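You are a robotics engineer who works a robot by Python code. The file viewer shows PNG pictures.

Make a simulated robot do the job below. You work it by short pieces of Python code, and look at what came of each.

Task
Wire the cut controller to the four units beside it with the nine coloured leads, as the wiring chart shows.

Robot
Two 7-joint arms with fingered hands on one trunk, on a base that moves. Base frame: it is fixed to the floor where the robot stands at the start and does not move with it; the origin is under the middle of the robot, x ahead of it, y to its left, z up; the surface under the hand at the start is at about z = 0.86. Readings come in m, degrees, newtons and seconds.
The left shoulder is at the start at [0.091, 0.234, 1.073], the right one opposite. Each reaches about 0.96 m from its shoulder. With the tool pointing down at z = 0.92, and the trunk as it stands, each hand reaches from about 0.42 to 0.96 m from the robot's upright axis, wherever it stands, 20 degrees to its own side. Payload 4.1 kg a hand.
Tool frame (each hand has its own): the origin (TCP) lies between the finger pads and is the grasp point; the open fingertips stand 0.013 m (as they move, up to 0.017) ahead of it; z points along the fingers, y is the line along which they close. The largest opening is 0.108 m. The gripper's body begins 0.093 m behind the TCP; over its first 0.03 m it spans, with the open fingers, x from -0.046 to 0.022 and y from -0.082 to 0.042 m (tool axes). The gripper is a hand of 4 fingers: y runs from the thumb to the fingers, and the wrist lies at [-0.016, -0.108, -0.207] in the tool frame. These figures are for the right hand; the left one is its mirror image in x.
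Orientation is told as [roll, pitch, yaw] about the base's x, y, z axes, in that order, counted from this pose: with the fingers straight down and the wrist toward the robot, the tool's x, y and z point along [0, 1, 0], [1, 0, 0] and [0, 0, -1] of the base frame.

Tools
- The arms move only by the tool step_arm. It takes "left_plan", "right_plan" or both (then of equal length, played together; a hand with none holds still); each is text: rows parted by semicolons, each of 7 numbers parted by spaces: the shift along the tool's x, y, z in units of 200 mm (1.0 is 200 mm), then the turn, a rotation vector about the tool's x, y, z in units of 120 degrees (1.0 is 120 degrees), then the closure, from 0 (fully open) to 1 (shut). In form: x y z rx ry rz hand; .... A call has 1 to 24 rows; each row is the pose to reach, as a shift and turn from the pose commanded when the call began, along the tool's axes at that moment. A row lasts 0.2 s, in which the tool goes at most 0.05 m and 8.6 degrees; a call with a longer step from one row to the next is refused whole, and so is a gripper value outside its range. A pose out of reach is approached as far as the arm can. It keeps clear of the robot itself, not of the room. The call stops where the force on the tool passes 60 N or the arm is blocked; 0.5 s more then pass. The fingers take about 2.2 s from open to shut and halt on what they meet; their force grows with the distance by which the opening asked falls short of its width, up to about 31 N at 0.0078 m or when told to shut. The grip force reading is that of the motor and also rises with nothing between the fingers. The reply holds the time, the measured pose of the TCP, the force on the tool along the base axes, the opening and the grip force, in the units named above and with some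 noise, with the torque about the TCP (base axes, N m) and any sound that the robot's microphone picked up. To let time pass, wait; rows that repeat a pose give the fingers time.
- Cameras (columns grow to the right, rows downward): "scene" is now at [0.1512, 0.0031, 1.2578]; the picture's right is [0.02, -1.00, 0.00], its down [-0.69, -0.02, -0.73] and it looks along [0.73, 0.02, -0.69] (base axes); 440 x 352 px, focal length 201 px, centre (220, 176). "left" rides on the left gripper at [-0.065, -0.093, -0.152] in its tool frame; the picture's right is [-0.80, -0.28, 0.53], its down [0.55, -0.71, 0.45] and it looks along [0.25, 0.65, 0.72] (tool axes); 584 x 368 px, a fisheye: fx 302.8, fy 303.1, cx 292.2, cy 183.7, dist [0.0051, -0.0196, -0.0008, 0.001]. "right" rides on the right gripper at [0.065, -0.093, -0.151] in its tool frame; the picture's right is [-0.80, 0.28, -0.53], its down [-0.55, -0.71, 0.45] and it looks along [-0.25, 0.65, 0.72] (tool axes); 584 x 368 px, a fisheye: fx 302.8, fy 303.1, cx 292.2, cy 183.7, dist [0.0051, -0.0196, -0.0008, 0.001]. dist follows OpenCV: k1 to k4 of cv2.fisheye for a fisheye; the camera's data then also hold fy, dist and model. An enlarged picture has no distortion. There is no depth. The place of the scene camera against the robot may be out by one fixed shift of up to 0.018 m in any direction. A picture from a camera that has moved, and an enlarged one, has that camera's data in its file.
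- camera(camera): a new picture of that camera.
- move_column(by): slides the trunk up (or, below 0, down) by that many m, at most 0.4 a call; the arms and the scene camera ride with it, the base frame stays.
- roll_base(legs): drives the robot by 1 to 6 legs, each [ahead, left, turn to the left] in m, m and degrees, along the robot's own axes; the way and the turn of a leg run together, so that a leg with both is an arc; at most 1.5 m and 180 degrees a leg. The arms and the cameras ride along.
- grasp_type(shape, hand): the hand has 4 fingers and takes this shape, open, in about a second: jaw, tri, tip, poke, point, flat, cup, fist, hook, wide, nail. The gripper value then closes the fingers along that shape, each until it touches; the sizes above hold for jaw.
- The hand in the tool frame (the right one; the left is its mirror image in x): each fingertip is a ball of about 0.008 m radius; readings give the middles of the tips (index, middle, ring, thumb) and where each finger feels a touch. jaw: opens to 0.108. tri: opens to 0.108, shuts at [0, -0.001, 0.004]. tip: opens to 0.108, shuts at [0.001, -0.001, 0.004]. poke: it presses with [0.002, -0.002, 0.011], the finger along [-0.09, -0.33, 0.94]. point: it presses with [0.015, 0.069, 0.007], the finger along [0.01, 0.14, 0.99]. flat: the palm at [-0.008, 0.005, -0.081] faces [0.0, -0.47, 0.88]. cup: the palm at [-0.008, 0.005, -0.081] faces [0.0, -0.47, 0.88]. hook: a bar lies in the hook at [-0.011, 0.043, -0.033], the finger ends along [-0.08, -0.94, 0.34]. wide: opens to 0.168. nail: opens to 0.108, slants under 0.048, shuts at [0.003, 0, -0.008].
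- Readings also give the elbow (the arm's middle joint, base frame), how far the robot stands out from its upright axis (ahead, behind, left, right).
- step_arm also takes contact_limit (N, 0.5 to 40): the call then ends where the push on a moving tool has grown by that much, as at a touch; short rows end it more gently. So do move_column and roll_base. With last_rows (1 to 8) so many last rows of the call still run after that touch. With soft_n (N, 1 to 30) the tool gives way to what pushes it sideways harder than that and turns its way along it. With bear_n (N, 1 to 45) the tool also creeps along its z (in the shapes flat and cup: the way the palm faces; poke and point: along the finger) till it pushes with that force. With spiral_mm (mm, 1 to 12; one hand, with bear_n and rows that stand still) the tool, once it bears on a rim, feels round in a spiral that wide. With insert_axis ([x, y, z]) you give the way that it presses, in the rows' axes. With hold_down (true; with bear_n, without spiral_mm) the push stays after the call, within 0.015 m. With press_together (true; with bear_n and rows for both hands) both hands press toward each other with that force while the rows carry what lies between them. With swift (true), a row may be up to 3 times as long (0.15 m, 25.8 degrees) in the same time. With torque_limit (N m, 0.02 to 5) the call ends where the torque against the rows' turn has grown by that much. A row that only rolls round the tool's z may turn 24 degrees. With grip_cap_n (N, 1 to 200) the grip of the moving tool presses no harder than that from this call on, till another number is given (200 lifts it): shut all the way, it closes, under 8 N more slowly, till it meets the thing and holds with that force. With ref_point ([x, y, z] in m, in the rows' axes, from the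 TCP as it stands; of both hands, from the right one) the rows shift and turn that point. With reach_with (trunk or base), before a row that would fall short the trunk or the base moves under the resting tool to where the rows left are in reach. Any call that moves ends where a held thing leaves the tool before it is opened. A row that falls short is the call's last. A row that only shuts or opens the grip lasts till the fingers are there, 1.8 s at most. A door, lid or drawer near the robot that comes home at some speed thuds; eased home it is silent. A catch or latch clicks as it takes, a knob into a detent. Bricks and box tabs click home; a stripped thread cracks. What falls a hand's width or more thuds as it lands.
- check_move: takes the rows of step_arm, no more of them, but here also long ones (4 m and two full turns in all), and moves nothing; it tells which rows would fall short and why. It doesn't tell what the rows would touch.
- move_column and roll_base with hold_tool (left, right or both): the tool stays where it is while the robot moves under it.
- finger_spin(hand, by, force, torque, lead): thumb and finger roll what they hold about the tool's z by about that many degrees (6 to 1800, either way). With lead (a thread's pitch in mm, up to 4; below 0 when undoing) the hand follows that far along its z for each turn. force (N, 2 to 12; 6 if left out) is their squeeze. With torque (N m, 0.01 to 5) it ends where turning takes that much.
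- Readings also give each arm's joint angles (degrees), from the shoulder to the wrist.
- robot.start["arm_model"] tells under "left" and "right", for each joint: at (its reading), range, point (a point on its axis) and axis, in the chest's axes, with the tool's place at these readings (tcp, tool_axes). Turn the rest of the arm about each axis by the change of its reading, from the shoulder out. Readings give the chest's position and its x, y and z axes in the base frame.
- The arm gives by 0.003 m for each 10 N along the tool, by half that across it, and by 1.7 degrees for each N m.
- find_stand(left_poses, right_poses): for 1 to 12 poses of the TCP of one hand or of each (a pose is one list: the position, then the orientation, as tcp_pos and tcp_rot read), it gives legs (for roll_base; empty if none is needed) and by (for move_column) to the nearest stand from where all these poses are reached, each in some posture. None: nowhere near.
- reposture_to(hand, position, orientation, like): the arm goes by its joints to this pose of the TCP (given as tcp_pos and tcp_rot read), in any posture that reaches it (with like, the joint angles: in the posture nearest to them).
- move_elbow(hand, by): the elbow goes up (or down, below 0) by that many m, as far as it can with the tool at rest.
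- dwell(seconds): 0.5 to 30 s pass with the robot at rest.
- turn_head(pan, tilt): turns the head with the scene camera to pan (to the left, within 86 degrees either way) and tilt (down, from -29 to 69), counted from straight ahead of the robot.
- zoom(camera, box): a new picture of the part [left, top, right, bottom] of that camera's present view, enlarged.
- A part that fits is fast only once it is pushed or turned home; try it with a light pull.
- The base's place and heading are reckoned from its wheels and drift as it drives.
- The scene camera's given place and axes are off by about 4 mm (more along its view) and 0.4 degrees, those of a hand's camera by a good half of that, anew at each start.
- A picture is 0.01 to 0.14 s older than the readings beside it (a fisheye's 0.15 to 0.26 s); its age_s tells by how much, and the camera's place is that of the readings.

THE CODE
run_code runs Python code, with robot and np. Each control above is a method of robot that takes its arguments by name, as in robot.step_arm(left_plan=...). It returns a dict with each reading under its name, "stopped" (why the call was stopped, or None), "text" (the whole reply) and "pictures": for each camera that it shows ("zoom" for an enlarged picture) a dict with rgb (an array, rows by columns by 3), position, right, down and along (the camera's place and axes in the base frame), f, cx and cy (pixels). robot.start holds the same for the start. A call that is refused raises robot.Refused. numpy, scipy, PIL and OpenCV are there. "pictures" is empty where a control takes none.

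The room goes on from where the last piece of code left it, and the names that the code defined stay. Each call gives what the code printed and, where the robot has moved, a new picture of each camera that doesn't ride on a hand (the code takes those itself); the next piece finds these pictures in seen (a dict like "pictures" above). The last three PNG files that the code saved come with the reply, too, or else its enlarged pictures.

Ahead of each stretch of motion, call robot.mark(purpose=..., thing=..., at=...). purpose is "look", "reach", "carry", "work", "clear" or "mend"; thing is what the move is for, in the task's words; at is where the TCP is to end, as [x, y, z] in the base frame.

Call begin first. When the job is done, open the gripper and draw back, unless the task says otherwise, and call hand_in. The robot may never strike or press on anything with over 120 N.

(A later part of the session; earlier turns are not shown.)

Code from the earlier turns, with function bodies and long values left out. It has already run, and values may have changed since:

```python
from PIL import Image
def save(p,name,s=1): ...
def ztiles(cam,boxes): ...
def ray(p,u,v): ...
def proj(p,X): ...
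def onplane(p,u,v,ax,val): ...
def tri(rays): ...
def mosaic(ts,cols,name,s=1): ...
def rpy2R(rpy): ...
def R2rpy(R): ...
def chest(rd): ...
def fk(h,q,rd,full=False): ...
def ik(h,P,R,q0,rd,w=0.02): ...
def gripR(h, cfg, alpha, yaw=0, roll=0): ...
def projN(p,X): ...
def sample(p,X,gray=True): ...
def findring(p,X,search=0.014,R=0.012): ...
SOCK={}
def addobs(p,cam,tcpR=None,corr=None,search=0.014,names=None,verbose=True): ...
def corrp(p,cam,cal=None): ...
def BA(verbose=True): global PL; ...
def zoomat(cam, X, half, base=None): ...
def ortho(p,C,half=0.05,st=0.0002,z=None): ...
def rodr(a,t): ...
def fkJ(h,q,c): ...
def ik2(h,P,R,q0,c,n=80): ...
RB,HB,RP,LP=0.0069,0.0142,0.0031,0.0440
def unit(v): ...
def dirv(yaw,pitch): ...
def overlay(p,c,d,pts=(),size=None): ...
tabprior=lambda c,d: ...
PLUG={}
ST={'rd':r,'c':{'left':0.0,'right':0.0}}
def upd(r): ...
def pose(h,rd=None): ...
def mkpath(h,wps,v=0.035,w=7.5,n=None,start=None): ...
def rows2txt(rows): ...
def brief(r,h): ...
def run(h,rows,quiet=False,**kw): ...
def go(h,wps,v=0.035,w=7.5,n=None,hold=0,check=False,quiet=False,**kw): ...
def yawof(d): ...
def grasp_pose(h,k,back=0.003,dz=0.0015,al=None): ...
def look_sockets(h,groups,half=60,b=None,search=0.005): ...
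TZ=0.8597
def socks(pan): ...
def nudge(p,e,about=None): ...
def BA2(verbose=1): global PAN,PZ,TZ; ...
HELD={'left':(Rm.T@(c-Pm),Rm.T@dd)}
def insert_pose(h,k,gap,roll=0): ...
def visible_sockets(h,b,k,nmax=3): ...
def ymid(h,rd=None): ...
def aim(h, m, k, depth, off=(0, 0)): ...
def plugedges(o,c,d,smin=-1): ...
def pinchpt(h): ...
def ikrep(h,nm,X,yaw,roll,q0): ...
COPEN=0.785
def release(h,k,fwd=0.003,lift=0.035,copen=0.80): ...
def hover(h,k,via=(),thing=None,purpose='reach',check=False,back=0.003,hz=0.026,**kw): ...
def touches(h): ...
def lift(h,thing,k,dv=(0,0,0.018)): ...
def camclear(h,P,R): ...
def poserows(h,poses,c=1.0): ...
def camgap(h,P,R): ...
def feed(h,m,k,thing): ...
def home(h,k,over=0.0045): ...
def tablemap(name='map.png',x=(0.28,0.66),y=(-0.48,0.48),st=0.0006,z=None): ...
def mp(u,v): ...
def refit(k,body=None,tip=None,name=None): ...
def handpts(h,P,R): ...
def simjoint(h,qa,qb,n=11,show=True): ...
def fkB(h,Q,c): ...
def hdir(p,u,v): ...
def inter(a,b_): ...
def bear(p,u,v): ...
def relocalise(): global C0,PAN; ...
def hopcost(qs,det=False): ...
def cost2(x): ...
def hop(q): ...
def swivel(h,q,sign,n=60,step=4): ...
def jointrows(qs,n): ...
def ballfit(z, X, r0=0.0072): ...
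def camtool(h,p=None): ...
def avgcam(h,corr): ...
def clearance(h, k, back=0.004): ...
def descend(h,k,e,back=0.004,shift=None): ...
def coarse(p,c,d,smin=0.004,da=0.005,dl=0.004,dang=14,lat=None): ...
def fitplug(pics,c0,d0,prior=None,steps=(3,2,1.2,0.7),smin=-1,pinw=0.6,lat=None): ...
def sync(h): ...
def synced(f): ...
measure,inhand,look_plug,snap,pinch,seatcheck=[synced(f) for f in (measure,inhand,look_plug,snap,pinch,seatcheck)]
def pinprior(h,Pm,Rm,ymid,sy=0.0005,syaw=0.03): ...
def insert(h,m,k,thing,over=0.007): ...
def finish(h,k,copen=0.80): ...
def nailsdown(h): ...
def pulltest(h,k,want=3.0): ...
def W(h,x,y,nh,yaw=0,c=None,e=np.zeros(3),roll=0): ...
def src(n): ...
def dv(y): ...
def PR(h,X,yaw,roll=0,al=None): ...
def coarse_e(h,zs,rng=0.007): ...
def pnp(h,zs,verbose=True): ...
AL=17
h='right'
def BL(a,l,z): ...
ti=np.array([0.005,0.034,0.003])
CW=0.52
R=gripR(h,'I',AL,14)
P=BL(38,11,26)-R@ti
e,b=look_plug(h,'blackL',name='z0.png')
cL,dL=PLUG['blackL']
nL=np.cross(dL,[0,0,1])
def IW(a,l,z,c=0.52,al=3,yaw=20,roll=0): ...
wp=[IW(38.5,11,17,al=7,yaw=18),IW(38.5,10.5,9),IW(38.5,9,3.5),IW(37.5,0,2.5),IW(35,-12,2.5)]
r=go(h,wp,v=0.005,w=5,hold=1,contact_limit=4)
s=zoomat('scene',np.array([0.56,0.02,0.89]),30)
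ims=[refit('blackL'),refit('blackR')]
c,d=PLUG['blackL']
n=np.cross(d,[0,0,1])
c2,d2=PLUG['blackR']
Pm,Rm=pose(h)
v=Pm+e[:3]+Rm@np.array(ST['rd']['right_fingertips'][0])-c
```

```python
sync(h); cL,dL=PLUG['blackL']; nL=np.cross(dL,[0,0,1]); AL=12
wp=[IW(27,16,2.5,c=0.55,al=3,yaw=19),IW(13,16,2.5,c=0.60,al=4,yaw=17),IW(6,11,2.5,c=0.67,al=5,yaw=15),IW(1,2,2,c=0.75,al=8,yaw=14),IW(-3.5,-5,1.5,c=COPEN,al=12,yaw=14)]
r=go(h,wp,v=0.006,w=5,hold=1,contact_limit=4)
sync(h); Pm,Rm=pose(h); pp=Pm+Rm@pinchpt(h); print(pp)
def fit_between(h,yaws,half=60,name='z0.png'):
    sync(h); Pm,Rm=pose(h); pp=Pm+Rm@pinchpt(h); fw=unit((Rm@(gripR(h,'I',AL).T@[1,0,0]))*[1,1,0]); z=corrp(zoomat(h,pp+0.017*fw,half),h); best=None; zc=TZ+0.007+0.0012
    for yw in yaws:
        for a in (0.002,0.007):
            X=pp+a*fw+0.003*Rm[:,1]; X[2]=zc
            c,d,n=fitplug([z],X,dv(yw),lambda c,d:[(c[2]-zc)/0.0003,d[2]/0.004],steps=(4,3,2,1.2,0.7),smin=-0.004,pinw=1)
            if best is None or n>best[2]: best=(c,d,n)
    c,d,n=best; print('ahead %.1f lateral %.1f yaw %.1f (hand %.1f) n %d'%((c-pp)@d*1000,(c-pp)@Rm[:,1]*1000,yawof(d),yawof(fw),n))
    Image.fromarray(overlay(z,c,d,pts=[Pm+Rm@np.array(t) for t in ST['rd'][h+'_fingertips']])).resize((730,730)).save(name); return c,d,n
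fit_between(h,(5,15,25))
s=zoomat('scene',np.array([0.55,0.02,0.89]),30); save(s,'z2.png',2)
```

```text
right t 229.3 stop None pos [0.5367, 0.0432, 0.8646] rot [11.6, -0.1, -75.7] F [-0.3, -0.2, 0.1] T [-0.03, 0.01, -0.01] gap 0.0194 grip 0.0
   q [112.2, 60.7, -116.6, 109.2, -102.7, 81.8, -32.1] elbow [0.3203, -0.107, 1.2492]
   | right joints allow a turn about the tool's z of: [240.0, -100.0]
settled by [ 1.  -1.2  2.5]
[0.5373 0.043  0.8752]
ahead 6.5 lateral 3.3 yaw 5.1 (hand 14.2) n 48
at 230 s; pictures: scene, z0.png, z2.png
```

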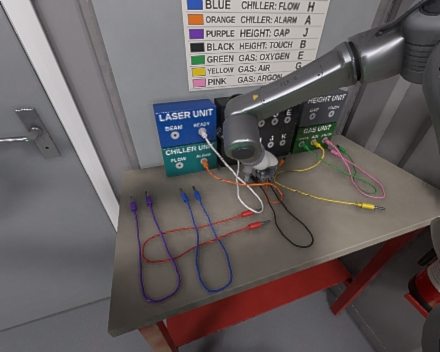

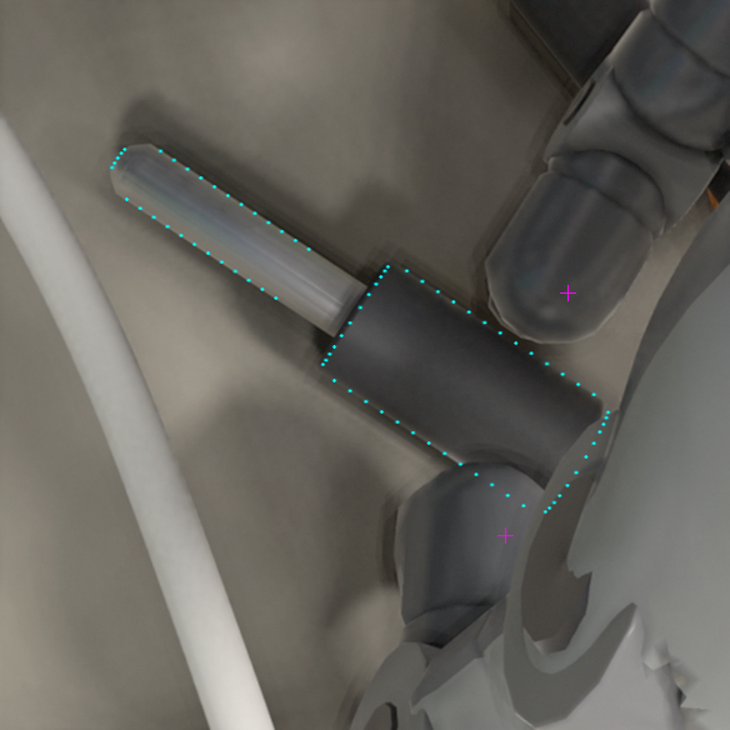

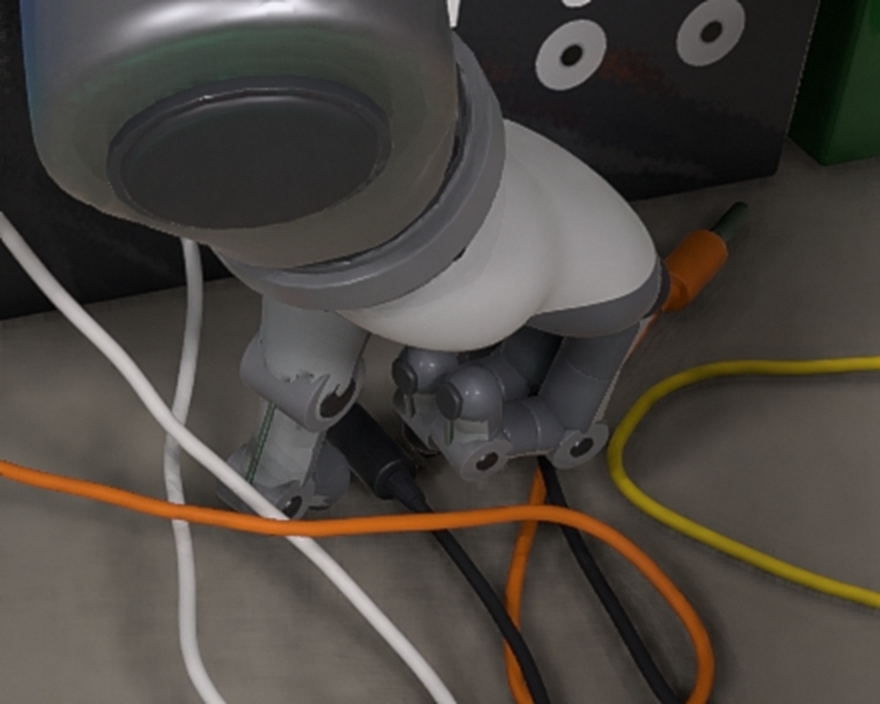

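```python
sync(h); Pm,Rm=pose(h); cop=ST['c'][h]
sh=Rm.T@np.array([0.001,0.0,-0.002]); rv=Rm.T@[0,0,-7.0]
r=run(h,np.array([np.r_[sh*0.5,rv*0.5,cop]]+[np.r_[sh,rv,cop]]*4),bear_n=3)
print(nailsdown(h))
if nailsdown(h):
    r=pinch(h); lift(h,'black plug','TOUCH',dv=(0.002,-0.002,0.018))
s=zoomat('scene',np.array([0.55,0.02,0.89]),30); save(s,'z2.png',2)
```

```text
right t 230.8 stop None pos [0.5379, 0.0431, 0.8595] rot [11.5, -0.2, -82.7] F [0.0, -0.3, 1.9] T [-0.02, -0.02, 0.03] gap 0.0234 grip 0.2
   q [111.0, 58.3, -116.2, 106.1, -99.5, 84.6, -27.7] elbow [0.331, -0.0969, 1.2486]
   | left_mean force: [-0.19, -0.02, -0.12]
   | right_mean force: [0.21, 0.02, 1.05]
   | right_touch: [[-0.0037, 0.016, -0.0004], -, -, -]
   | right joints allow a turn about the tool's z of: [230.0, -110.0]
True
settled by [ 1.7 -0.1  2.6]
before pinch: centre ahead 5.0 mm, lateral 4.0, yaw diff -2.1, n 51
right t 233.2 stop None pos [0.538, 0.0443, 0.86] rot [11.8, -0.2, -84.0] F [-0.8, 0.3, 2.0] T [0.03, 0.0, 0.02] gap 0.0116 grip 4.9
   q [110.7, 57.9, -116.1, 105.5, -99.2, 85.0, -26.6] elbow [0.3331, -0.0945, 1.2445]
   | left_mean force: [0.43, -0.31, 0.11]
   | right_mean force: [-0.27, -0.44, 2.28]
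   | right_touch: [[0.0023, 0.0067, -0.0061], -, -, [0.0003, -0.0067, -0.0065]]
   | right joints allow a turn about the tool's z of: [230.0, -120.0]
right t 234.6 stop None pos [0.5418, 0.0411, 0.8772] rot [11.8, -0.2, -84.0] F [-0.5, -0.7, 0.2] T [-0.04, 0.01, 0.01] gap 0.0094 grip 26.0
   q [112.2, 59.2, -115.6, 105.4, -98.2, 86.0, -28.5] elbow [0.3257, -0.0994, 1.2552]
   | right_touch: [[0.0027, 0.0072, -0.0084], -, -, [0.0026, -0.0062, -0.0078]]
   | right joints allow a turn about the tool's z of: [230.0, -110.0]
settled by [-0.5 -0.5  1.4]
held: ahead of pinch 3.9, below 1.0 mm, alpha 12.6, yaw -2.5, n 45 tips [ 0.0041  0.0108 -0.0081] [ 0.002  -0.0123 -0.01  ]
at 235 s; pictures: scene, z1.png, z0.png, z2.png
```

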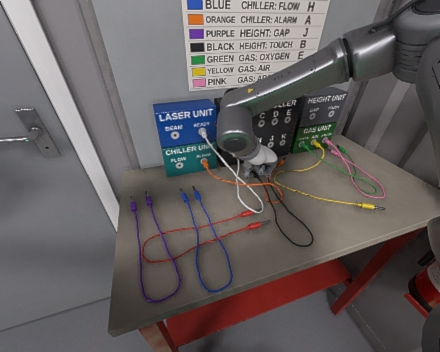

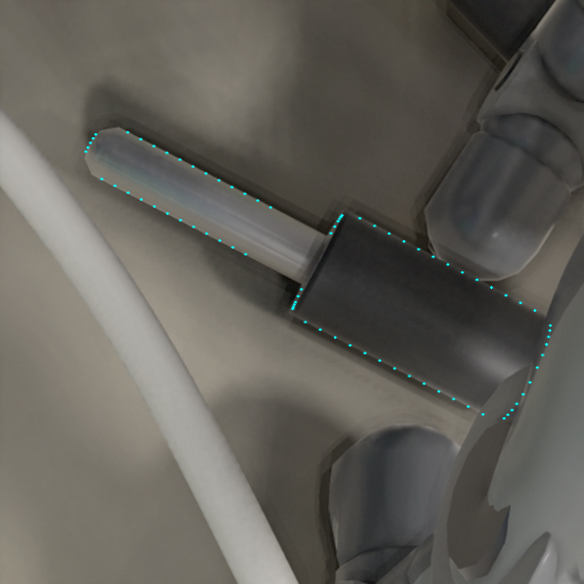

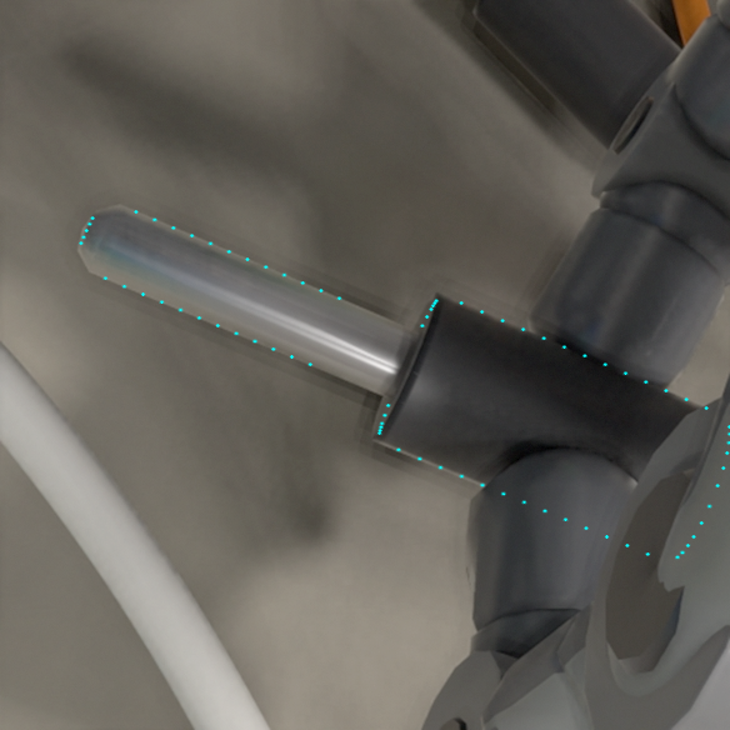

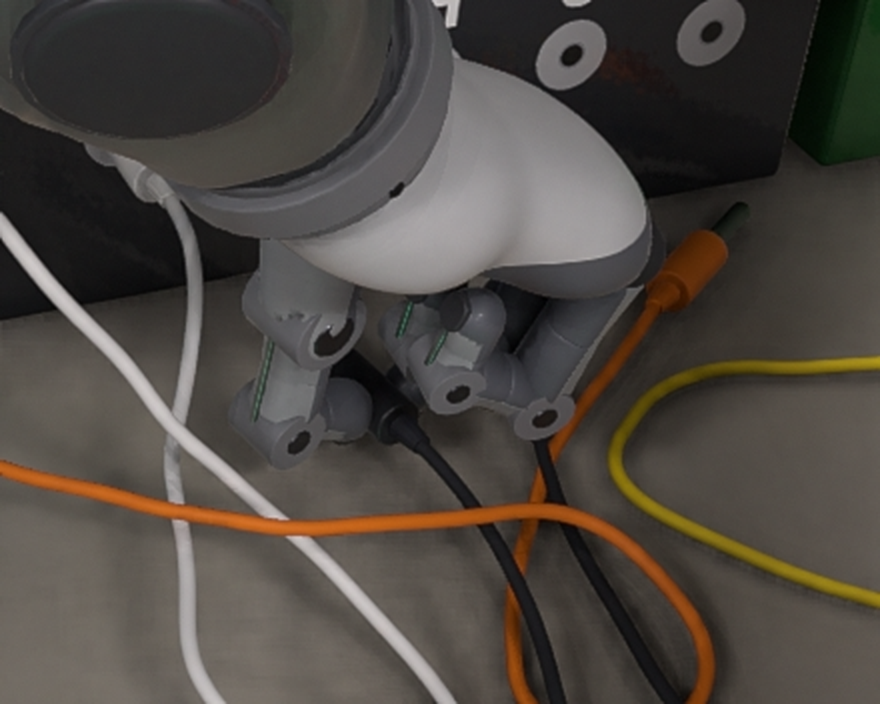

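```python
PLUG.pop('blackL',None); sync(h)
P,R=insert_pose(h,'TOUCH',0.010); print(P,R2rpy(R))
wp=[(np.array([0.548,0.02,0.925]),R,1.0),(np.array([0.555,-0.10,0.975]),R,1.0),(P+[-0.012,0.035,0],R,1.0),(P,R,1.0)]
rows=go(h,wp,v=0.026,hold=2,check=True)
r=go(h,wp,v=0.026,hold=2)
m=measure(h,'TOUCH'); camclear(h,*aim(h,m,'TOUCH',0.03))
tablemap()
```

```text
[ 0.5786 -0.2938  0.9976] [ 12.5915   0.0131 -92.5366]
19 rows: every row is in reach
right fingertips at the last pose, as now bent (base frame): [[0.578, -0.304, 1.004], [0.554, -0.29, 1.055], [0.535, -0.286, 1.058], [0.577, -0.281, 1.005]]
right t 239.6 stop None pos [0.5768, -0.2923, 0.9949] rot [12.7, 0.1, -92.6] F [0.5, 0.5, 1.0] T [0.01, -0.01, 0.0] gap 0.0087 grip 25.8
   q [115.8, 86.5, -119.5, 75.8, -101.6, 80.1, -75.4] elbow [0.1897, -0.2185, 1.2437]
   | left_mean force: [-0.03, 0.06, 0.16]
   | right_mean force: [0.23, 0.13, -0.5]
   | right_touch: [[0.0042, 0.0073, -0.0083], -, -, [0.0007, -0.0075, -0.0078]]
   | right joints allow a turn about the tool's z of: [80.0, -80.0]
settled by [ 1.1 -0.9  1.8]
coarse [-3.5 -0.5  0. ]
pnp [('TOUCH', 72), ('GAP', 72)] [-3.19 -1.01 -1.21 -0.26  0.22  1.59] res 0.1
tool (array([ 0.0063, -0.    , -0.0055]), array([ 0.9885, -0.0462,  0.1438])) n 47 | tip-socket mm [-13.99  -1.19  -0.51] yaw,pitch 0.15 4.41
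camera housing: gap to panel -47.9 mm, lowest z 1.149, optical centre gap -29.9
at 240 s; pictures: scene, z0.png, map.png
```

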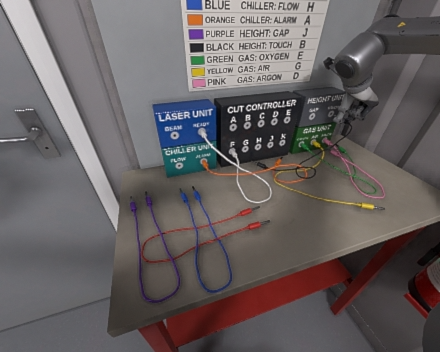

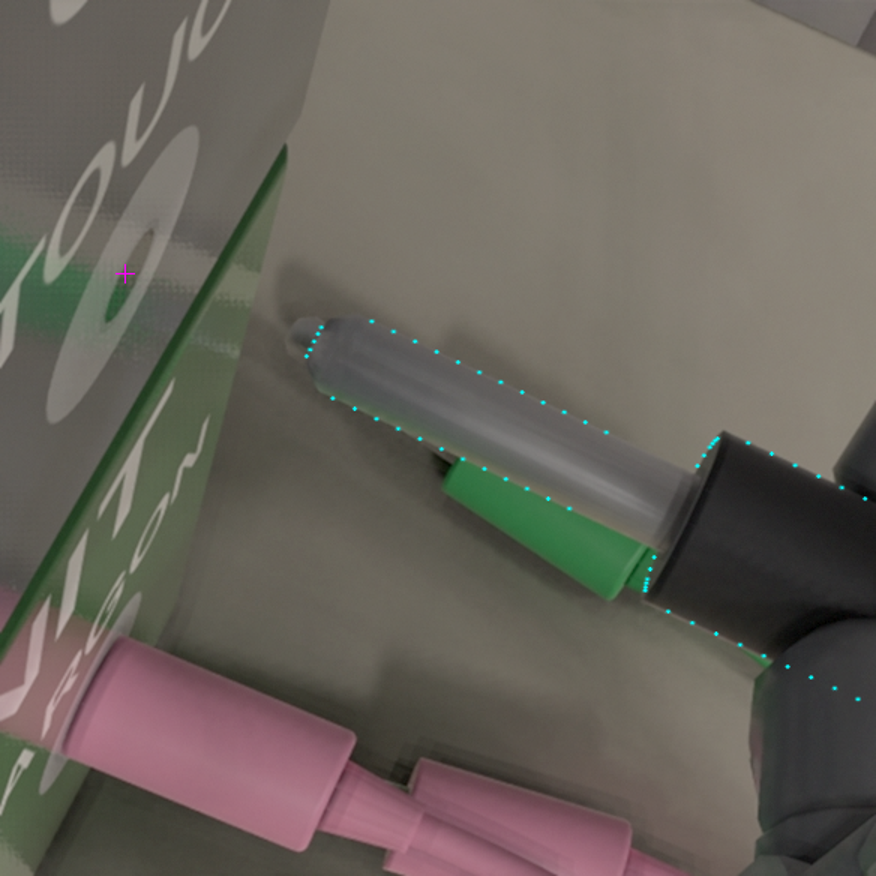

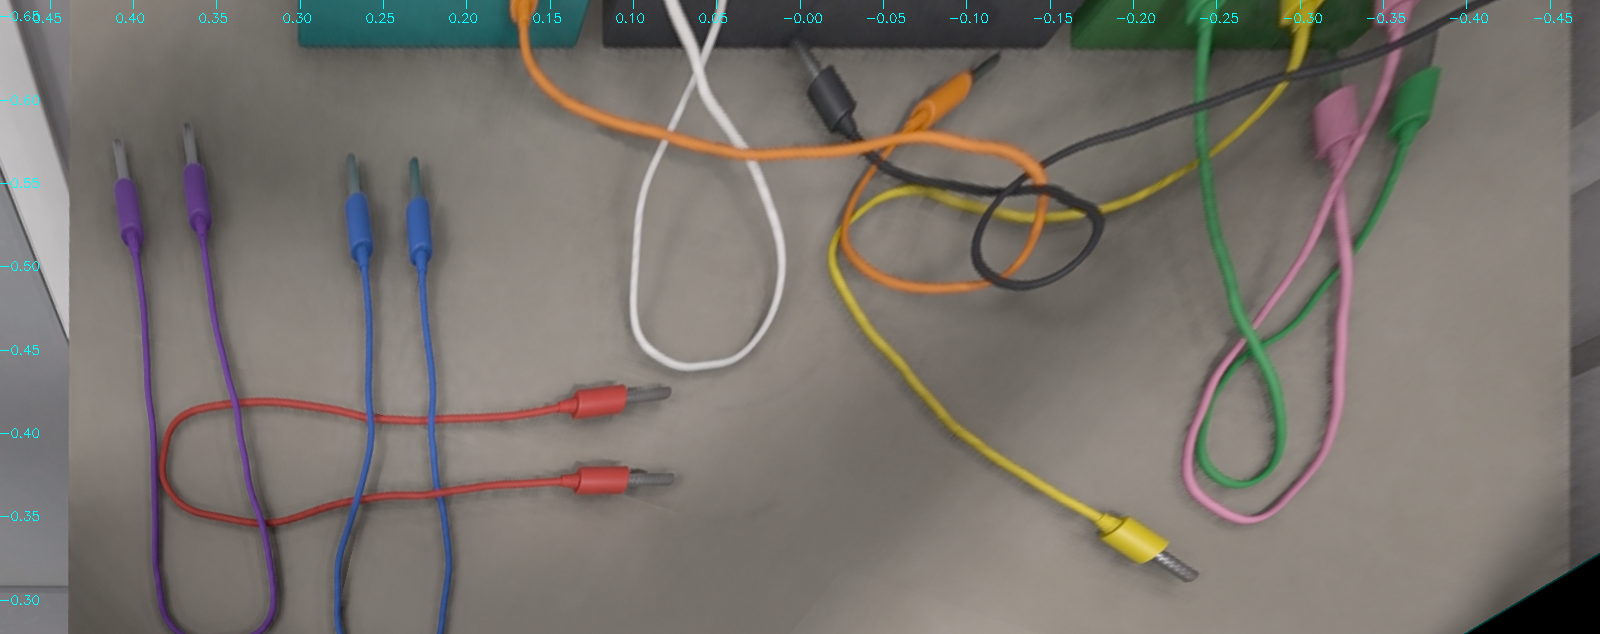

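```python
r=go(h,[aim(h,m,'TOUCH',-0.008)],v=0.005,w=3,hold=1)
m=measure(h,'TOUCH'); camclear(h,*aim(h,m,'TOUCH',0.03))
s=zoomat('scene',np.array([0.56,-0.07,0.89]),32); save(s,'z2.png',2.4)
s=zoomat('scene',SOCK['TOUCH']-[0.03,0,0],25); save(s,'z1.png',2)
```

```text
right t 240.7 stop None pos [0.5825, -0.2924, 1.0003] rot [8.1, 0.1, -92.9] F [-0.5, 0.7, 0.3] T [-0.01, -0.03, 0.0] gap 0.009 grip 25.7
   q [114.8, 83.0, -119.3, 70.4, -98.9, 83.2, -80.2] elbow [0.2073, -0.2093, 1.2486]
   | right_touch: [[0.003, 0.0066, -0.0088], -, -, [0.0012, -0.0072, -0.0083]]
   | right joints allow a turn about the tool's z of: [70.0, -70.0]
settled by [ 1.9 -1.4  1.1]
coarse [-5.  2.  3.]
pnp [('TOUCH', 42), ('GAP', 60)] [-4.74  1.42 -1.29 -0.01  0.23  0.5 ] res 0.1
tool (array([ 0.0064, -0.0001, -0.0054]), array([ 0.9869, -0.0339,  0.158 ])) n 49 | tip-socket mm [-8.28 -0.22 -0.5 ] yaw,pitch -0.91 -0.92
camera housing: gap to panel -45.6 mm, lowest z 1.150, optical centre gap -27.9
at 241 s; pictures: scene, z0.png, z2.png, z1.png
```

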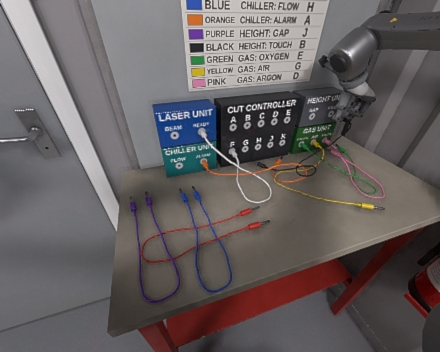

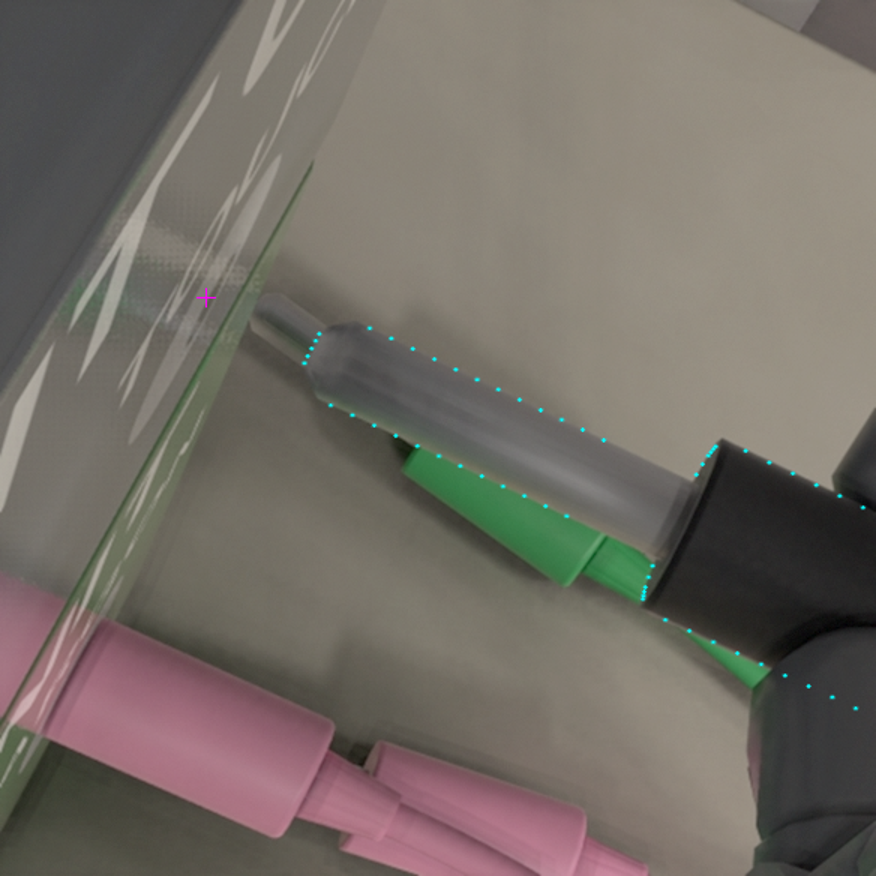

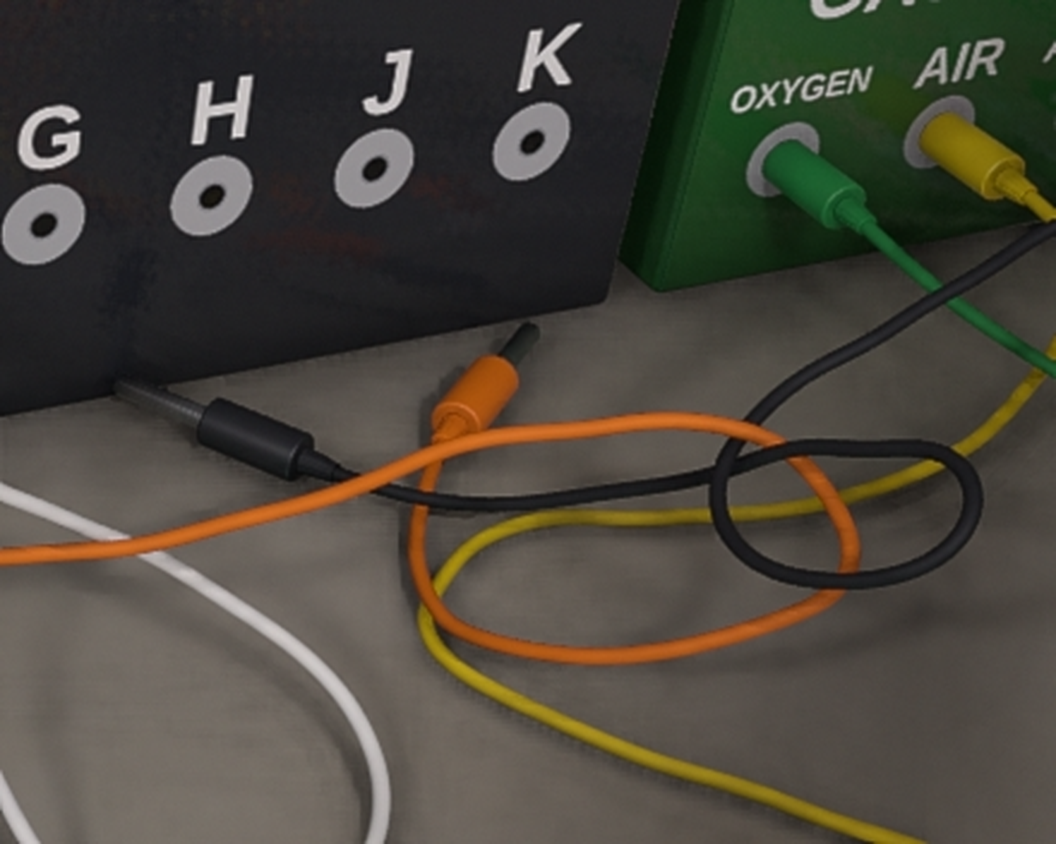

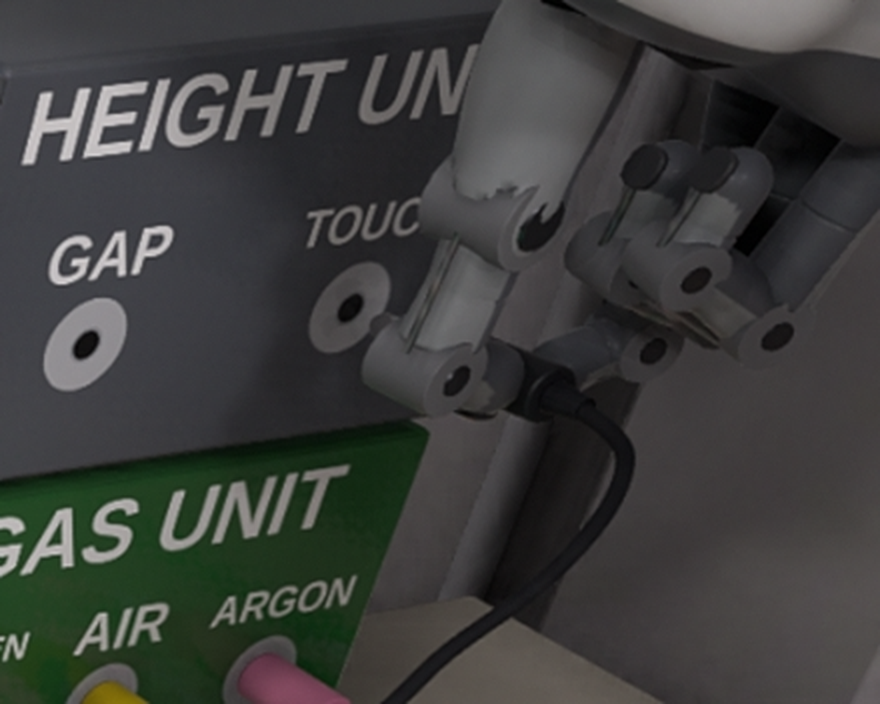

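```python
ok=insert(h,m,'TOUCH','black plug'); print(ok)
s=zoomat('scene',SOCK['TOUCH']-[0.02,0,0],20); save(s,'z2.png',2)
def depth(h,m,k):
    Pm,Rm=pose(h); print('depth est',np.round((Pm+m['e'][:3]+Rm@(HELD[h][0]+LP*HELD[h][1])-SOCK[k])*1000,1))
depth(h,m,'TOUCH')
```

```text
right t 243.0 stop None pos [0.6016, -0.2914, 0.9989] rot [9.2, -0.2, -92.0] F [-4.0, 0.6, 0.6] T [0.02, -0.04, -0.01] gap 0.0088 grip 26.1
   q [113.0, 80.8, -118.4, 67.1, -98.6, 81.0, -81.2] elbow [0.2214, -0.2043, 1.2433]
   | right_touch: [[0.0023, 0.0072, -0.0087], -, -, [0.001, -0.0067, -0.0077]]
   | right joints allow a turn about the tool's z of: [60.0, -70.0]
depth by readings 8.8 mm
lean 0.0 cam gap 50.0
right t 245.7 stop stopped in row 11 (right hand): the force on the tool changed by as much as was asked; the commanded pose now lies on the row's line, as far along as the tool got pos [0.6208, -0.2928, 0.9997] rot [9.3, -0.1, -92.0] F [-8.7, 0.6, 1.6] T [-0.05, -0.06, -0.02] gap 0.0087 grip 25.9
   q [110.8, 77.7, -117.4, 61.8, -97.4, 80.1, -83.2] elbow [0.2408, -0.1884, 1.238]
   | left_mean force: [0.15, -0.42, -0.46]
   | right_mean force: [-18.73, 2.06, -0.42]
   | right_touch: [[0.0016, 0.0075, -0.0069], -, -, [0.0027, -0.0065, -0.0085]]
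   | right joints allow a turn about the tool's z of: [50.0, -70.0]
   | heard: snap
   | stopped in row 11 (right hand): the force on the tool changed by as much as was asked; the commanded pose now lies on the row's line, as far along as the tool got
settled by [ 1.7 -1.5  0.9]
True
depth est [29.7  0.1 -0.3]
at 246 s; pictures: scene, z0.png, z2.png
```

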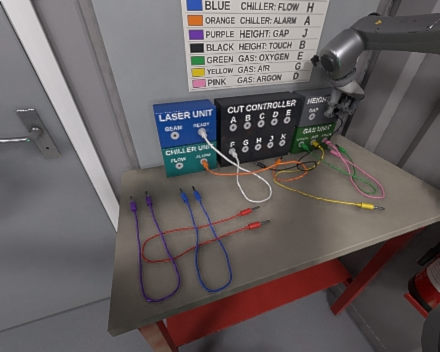

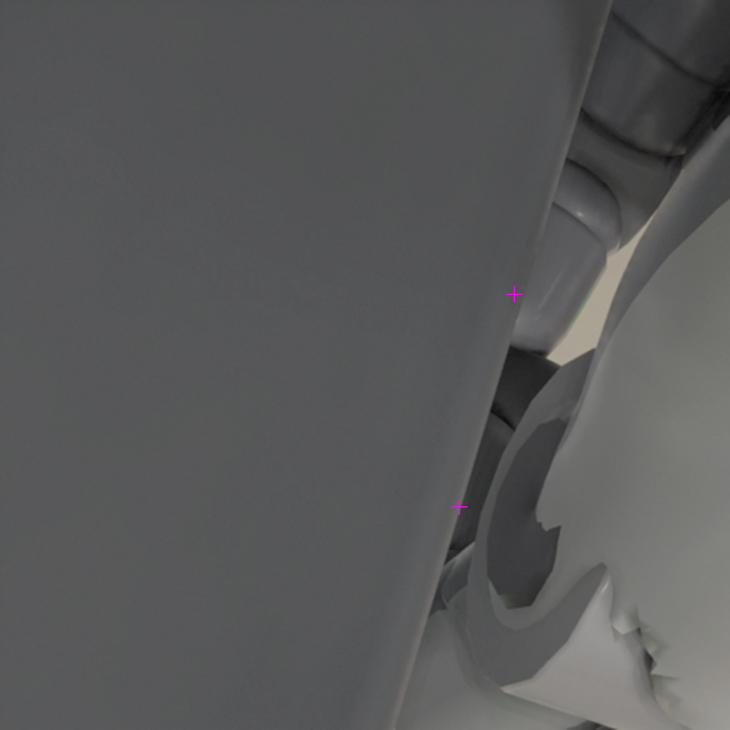

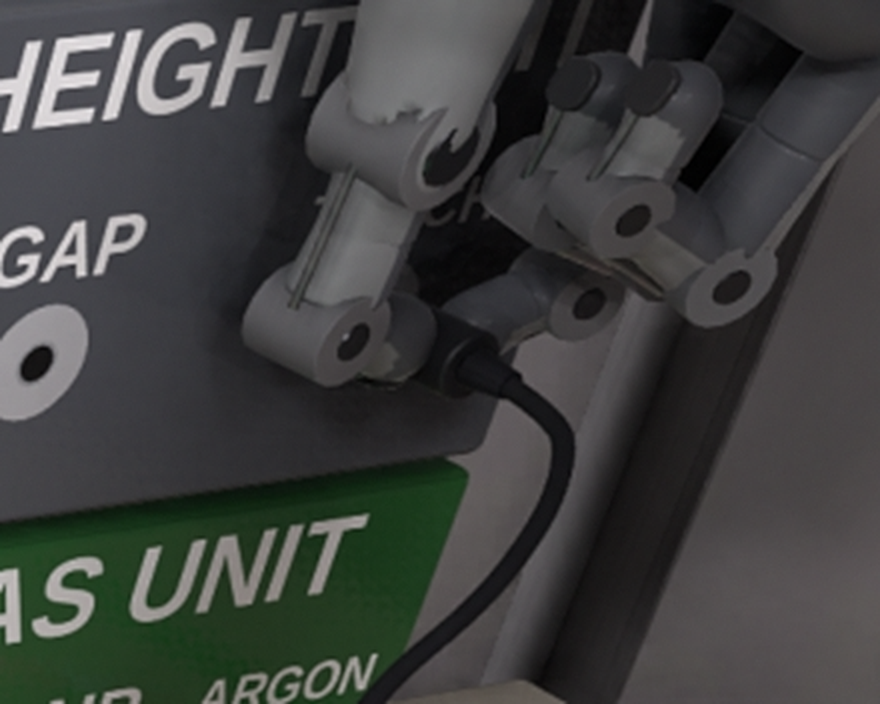

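```python
print(finish(h,'TOUCH',copen=COPEN))
s=zoomat('scene',SOCK['TOUCH']-[0.02,0,0],16); save(s,'z1.png',2)
tablemap()
s=zoomat('scene',np.array([0.56,-0.07,0.89]),32); save(s,'z2.png',2.4)
```

```text
right t 247.4 stop None pos [0.6196, -0.2929, 0.999] rot [9.3, -0.1, -91.9] F [6.8, -0.6, 1.8] T [0.01, 0.02, -0.05] gap 0.0086 grip 26.0
   q [111.3, 78.3, -117.4, 62.8, -97.7, 80.3, -82.9] elbow [0.2395, -0.1938, 1.2394]
   | left_mean force: [-0.06, -0.27, 0.17]
   | right_mean force: [5.3, -0.42, 1.16]
   | right_touch: [[0.0024, 0.0069, -0.0075], -, -, [0.0022, -0.0071, -0.008]]
   | right joints allow a turn about the tool's z of: [50.0, -70.0]
settled by [ 2.9 -1.6  0.7]
pull 5.3 N
right t 250.0 stop None pos [0.6001, -0.2941, 1.033] rot [9.4, -0.1, -91.9] F [-0.5, 0.0, 1.0] T [0.03, -0.04, 0.01] gap 0.0242 grip 0.1
   q [115.4, 81.2, -117.0, 65.4, -99.0, 84.0, -84.3] elbow [0.218, -0.2034, 1.2548]
   | right joints allow a turn about the tool's z of: [60.0, -70.0]
True
at 250 s; pictures: scene, z1.png, map.png, z2.png
```

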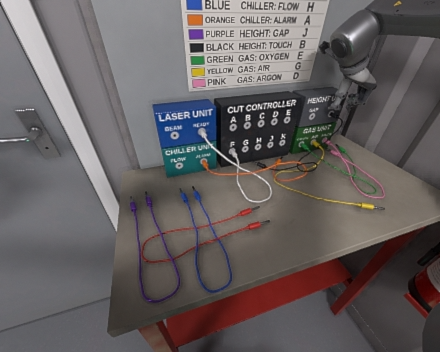

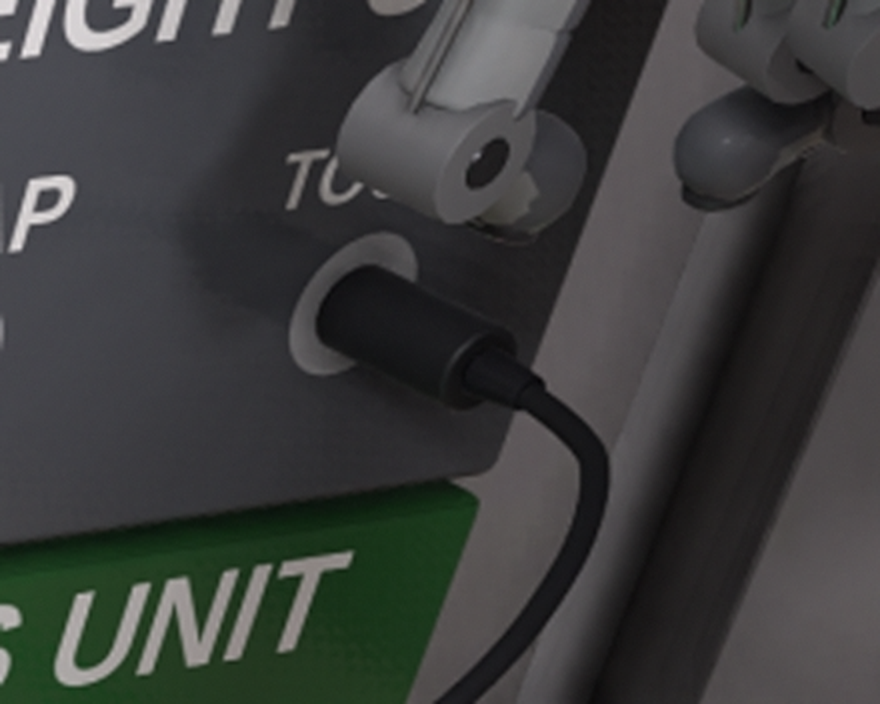

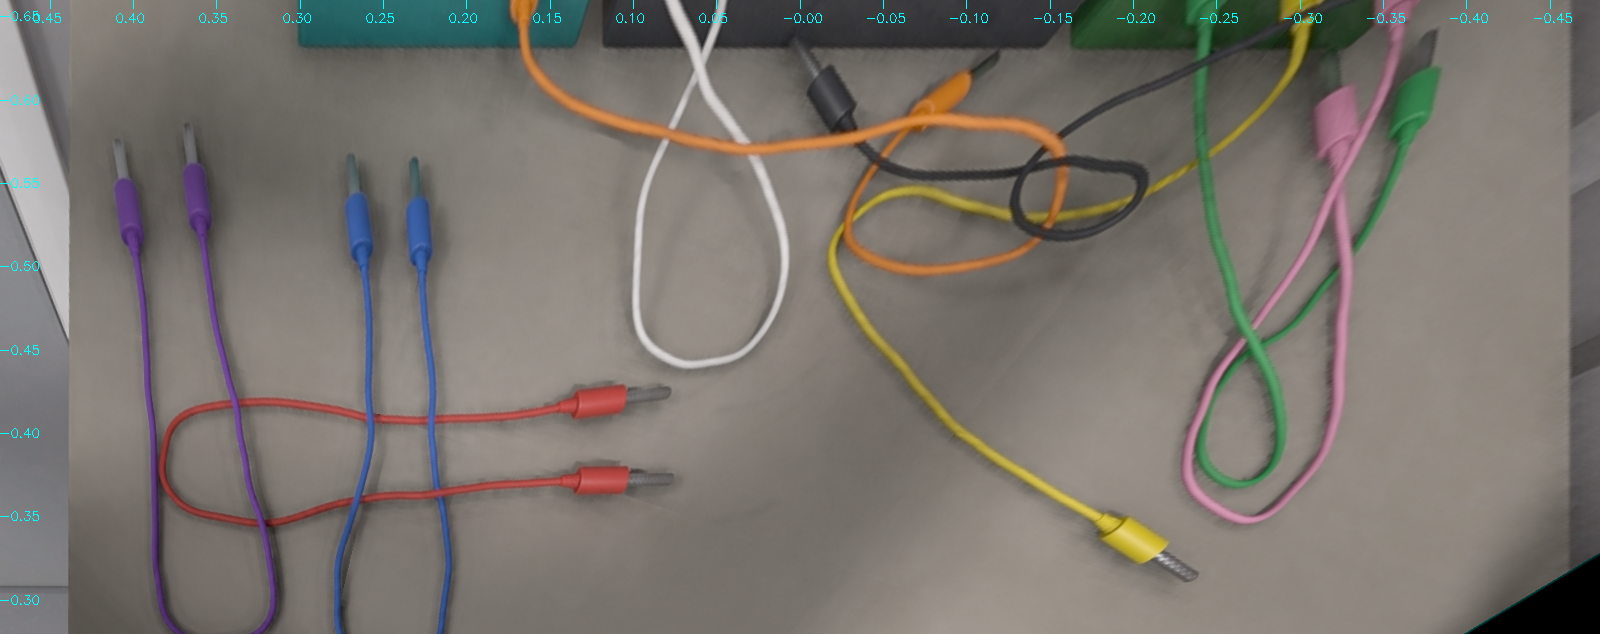

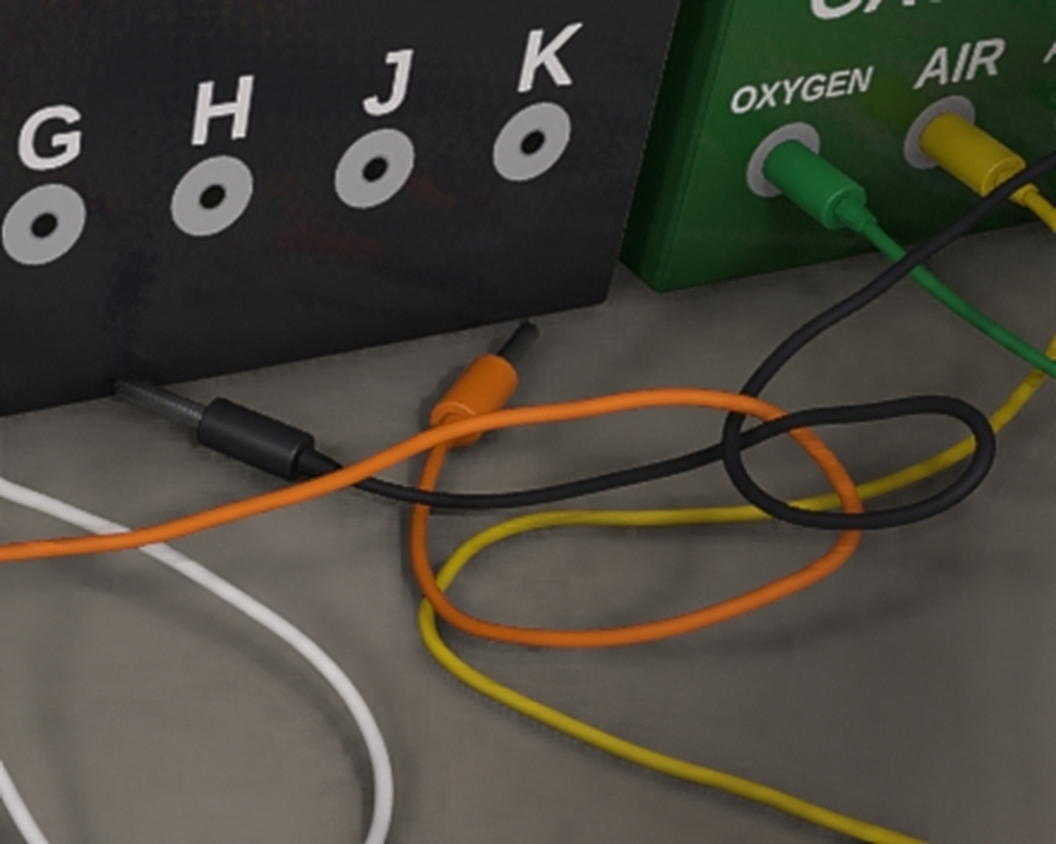

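```python
AL=27; sync(h)
ims=[refit('yellowN'),refit('blackR',(831,95),(797,40))]; mosaic(ims,2,'z0.png',1.6)
via=[(np.array([0.545,-0.285,1.03]),gripR(h,'I',16,-20),COPEN),(np.array([0.42,-0.24,0.98]),gripR(h,'I',24,-80),COPEN)]
rows=hover(h,'yellowN',via=via,back=0.005,check=True)
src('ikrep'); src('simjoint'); print(ST['rd']['right_joint angles'], [j['range'] for j in robot.start['arm_model']['right']['joints']] if 'joints' in robot.start['arm_model']['right'] else robot.start['arm_model']['right'])
```

```text
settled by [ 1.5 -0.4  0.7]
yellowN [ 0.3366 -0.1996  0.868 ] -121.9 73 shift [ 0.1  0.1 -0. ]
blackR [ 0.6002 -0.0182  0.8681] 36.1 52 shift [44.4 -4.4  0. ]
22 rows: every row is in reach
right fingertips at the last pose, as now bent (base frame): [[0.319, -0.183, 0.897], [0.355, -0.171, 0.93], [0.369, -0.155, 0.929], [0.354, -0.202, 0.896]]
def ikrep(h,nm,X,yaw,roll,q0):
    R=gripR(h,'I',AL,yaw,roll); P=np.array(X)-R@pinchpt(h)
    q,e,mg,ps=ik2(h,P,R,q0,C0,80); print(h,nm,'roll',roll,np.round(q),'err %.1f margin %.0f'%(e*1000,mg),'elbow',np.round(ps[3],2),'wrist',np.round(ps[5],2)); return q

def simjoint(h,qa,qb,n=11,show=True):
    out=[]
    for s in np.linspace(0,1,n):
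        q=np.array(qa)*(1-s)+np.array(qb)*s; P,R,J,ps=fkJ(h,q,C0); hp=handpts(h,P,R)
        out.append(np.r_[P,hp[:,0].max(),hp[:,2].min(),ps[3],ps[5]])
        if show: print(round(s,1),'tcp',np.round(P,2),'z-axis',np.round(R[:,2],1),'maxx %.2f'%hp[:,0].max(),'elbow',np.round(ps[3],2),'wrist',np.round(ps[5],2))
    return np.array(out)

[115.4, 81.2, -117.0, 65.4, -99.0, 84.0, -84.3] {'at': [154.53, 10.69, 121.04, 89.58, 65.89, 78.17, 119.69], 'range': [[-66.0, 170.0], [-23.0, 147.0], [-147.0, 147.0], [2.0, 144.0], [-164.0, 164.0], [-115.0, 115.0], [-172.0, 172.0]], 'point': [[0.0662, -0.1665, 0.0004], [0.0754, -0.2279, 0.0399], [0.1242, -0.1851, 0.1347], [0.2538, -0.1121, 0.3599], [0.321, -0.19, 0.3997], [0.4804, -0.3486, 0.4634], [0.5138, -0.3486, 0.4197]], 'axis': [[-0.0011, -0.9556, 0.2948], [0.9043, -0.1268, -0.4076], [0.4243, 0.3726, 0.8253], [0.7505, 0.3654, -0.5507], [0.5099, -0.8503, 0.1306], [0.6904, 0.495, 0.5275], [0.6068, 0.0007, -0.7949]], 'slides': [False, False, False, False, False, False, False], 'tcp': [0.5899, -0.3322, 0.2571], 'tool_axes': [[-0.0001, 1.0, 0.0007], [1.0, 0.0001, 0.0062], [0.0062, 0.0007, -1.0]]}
at 250 s; pictures: scene, z0.png
```

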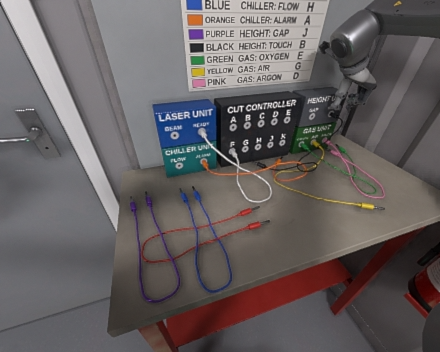

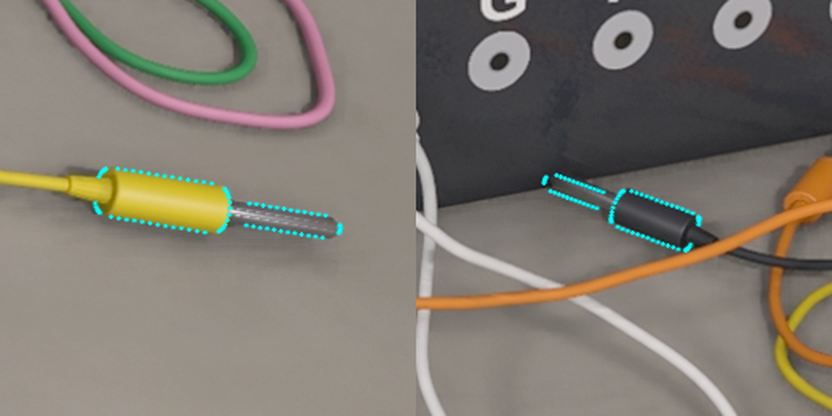

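```python
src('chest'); C0=chest(ST['rd'])
q=np.array(ST['rd']['right_joint angles'])
for X,yw in (([0.545,-0.285,1.04],-20),([0.48,-0.26,1.01],-50),([0.42,-0.24,0.99],-80),([0.37,-0.21,0.94],-105),([0.339,-0.196,0.87],-122)):
    q=ikrep(h,'y',X,yw,0,q)
```

```text
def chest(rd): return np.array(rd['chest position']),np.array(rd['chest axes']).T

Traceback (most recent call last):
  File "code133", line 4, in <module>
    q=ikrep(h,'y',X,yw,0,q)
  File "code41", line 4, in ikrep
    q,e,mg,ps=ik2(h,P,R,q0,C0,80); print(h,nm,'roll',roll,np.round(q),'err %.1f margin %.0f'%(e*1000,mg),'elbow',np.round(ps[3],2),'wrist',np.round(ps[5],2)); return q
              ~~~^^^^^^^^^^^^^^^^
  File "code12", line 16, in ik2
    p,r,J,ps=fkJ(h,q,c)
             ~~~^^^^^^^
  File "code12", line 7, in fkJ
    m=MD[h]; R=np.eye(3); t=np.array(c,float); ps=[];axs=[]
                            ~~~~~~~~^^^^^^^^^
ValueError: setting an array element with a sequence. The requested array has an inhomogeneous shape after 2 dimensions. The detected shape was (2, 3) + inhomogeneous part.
at 250 s; pictures: none, as the robot has not moved
```

```python
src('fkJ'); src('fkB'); print(chest(ST['rd']))
```

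```text
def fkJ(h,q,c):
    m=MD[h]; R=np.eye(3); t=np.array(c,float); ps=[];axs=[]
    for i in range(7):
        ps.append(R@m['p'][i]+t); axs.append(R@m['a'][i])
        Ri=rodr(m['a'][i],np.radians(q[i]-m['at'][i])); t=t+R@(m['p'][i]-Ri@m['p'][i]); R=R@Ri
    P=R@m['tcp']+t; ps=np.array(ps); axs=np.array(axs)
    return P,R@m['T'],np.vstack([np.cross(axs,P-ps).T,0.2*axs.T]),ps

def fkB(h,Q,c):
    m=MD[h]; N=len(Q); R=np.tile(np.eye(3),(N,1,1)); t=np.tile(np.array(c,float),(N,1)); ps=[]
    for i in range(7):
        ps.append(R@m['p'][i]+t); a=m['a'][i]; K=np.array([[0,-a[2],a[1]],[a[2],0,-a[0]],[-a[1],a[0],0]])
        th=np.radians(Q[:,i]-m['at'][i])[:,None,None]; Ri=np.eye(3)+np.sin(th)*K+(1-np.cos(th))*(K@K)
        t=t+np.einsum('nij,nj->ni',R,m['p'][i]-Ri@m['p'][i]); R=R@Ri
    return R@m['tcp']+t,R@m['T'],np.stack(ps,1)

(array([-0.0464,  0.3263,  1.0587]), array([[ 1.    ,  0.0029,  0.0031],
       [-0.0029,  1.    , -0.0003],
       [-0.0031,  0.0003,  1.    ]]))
at 250 s; pictures: none, as the robot has not moved
```

```python
C0=chest(ST['rd'])[0]
q=np.array(ST['rd']['right_joint angles'])
for X,yw in (([0.545,-0.285,1.04],-20),([0.48,-0.26,1.01],-50),([0.42,-0.24,0.99],-80),([0.37,-0.21,0.94],-105),([0.339,-0.196,0.87],-122)):
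    q=ikrep(h,'y',X,yw,0,q)
```

```text
right y roll 0 [ 116.   91. -111.   87. -111.   91.  -49.] err 0.0 margin 24 elbow [ 0.16 -0.24  1.24] wrist [ 0.48 -0.15  1.21]
right y roll 0 [ 121.   85. -125.   89.  -99.  105.  -18.] err 0.0 margin 10 elbow [ 0.19 -0.21  1.26] wrist [ 0.49 -0.11  1.18]
right y roll 0 [ 122.   82. -134.   86.  -81.  111.    8.] err 0.0 margin 4 elbow [ 0.2  -0.2   1.27] wrist [ 0.51 -0.12  1.16]
right y roll 0 [ 113.   84. -133.   88.  -67.  110.   33.] err 0.0 margin 5 elbow [ 0.21 -0.22  1.24] wrist [ 0.5  -0.14  1.11]
right y roll 0 [  98.   87. -125.   89.  -61.  104.   48.] err 0.0 margin 11 elbow [ 0.2  -0.24  1.19] wrist [ 0.49 -0.16  1.04]
at 250 s; pictures: none, as the robot has not moved
```

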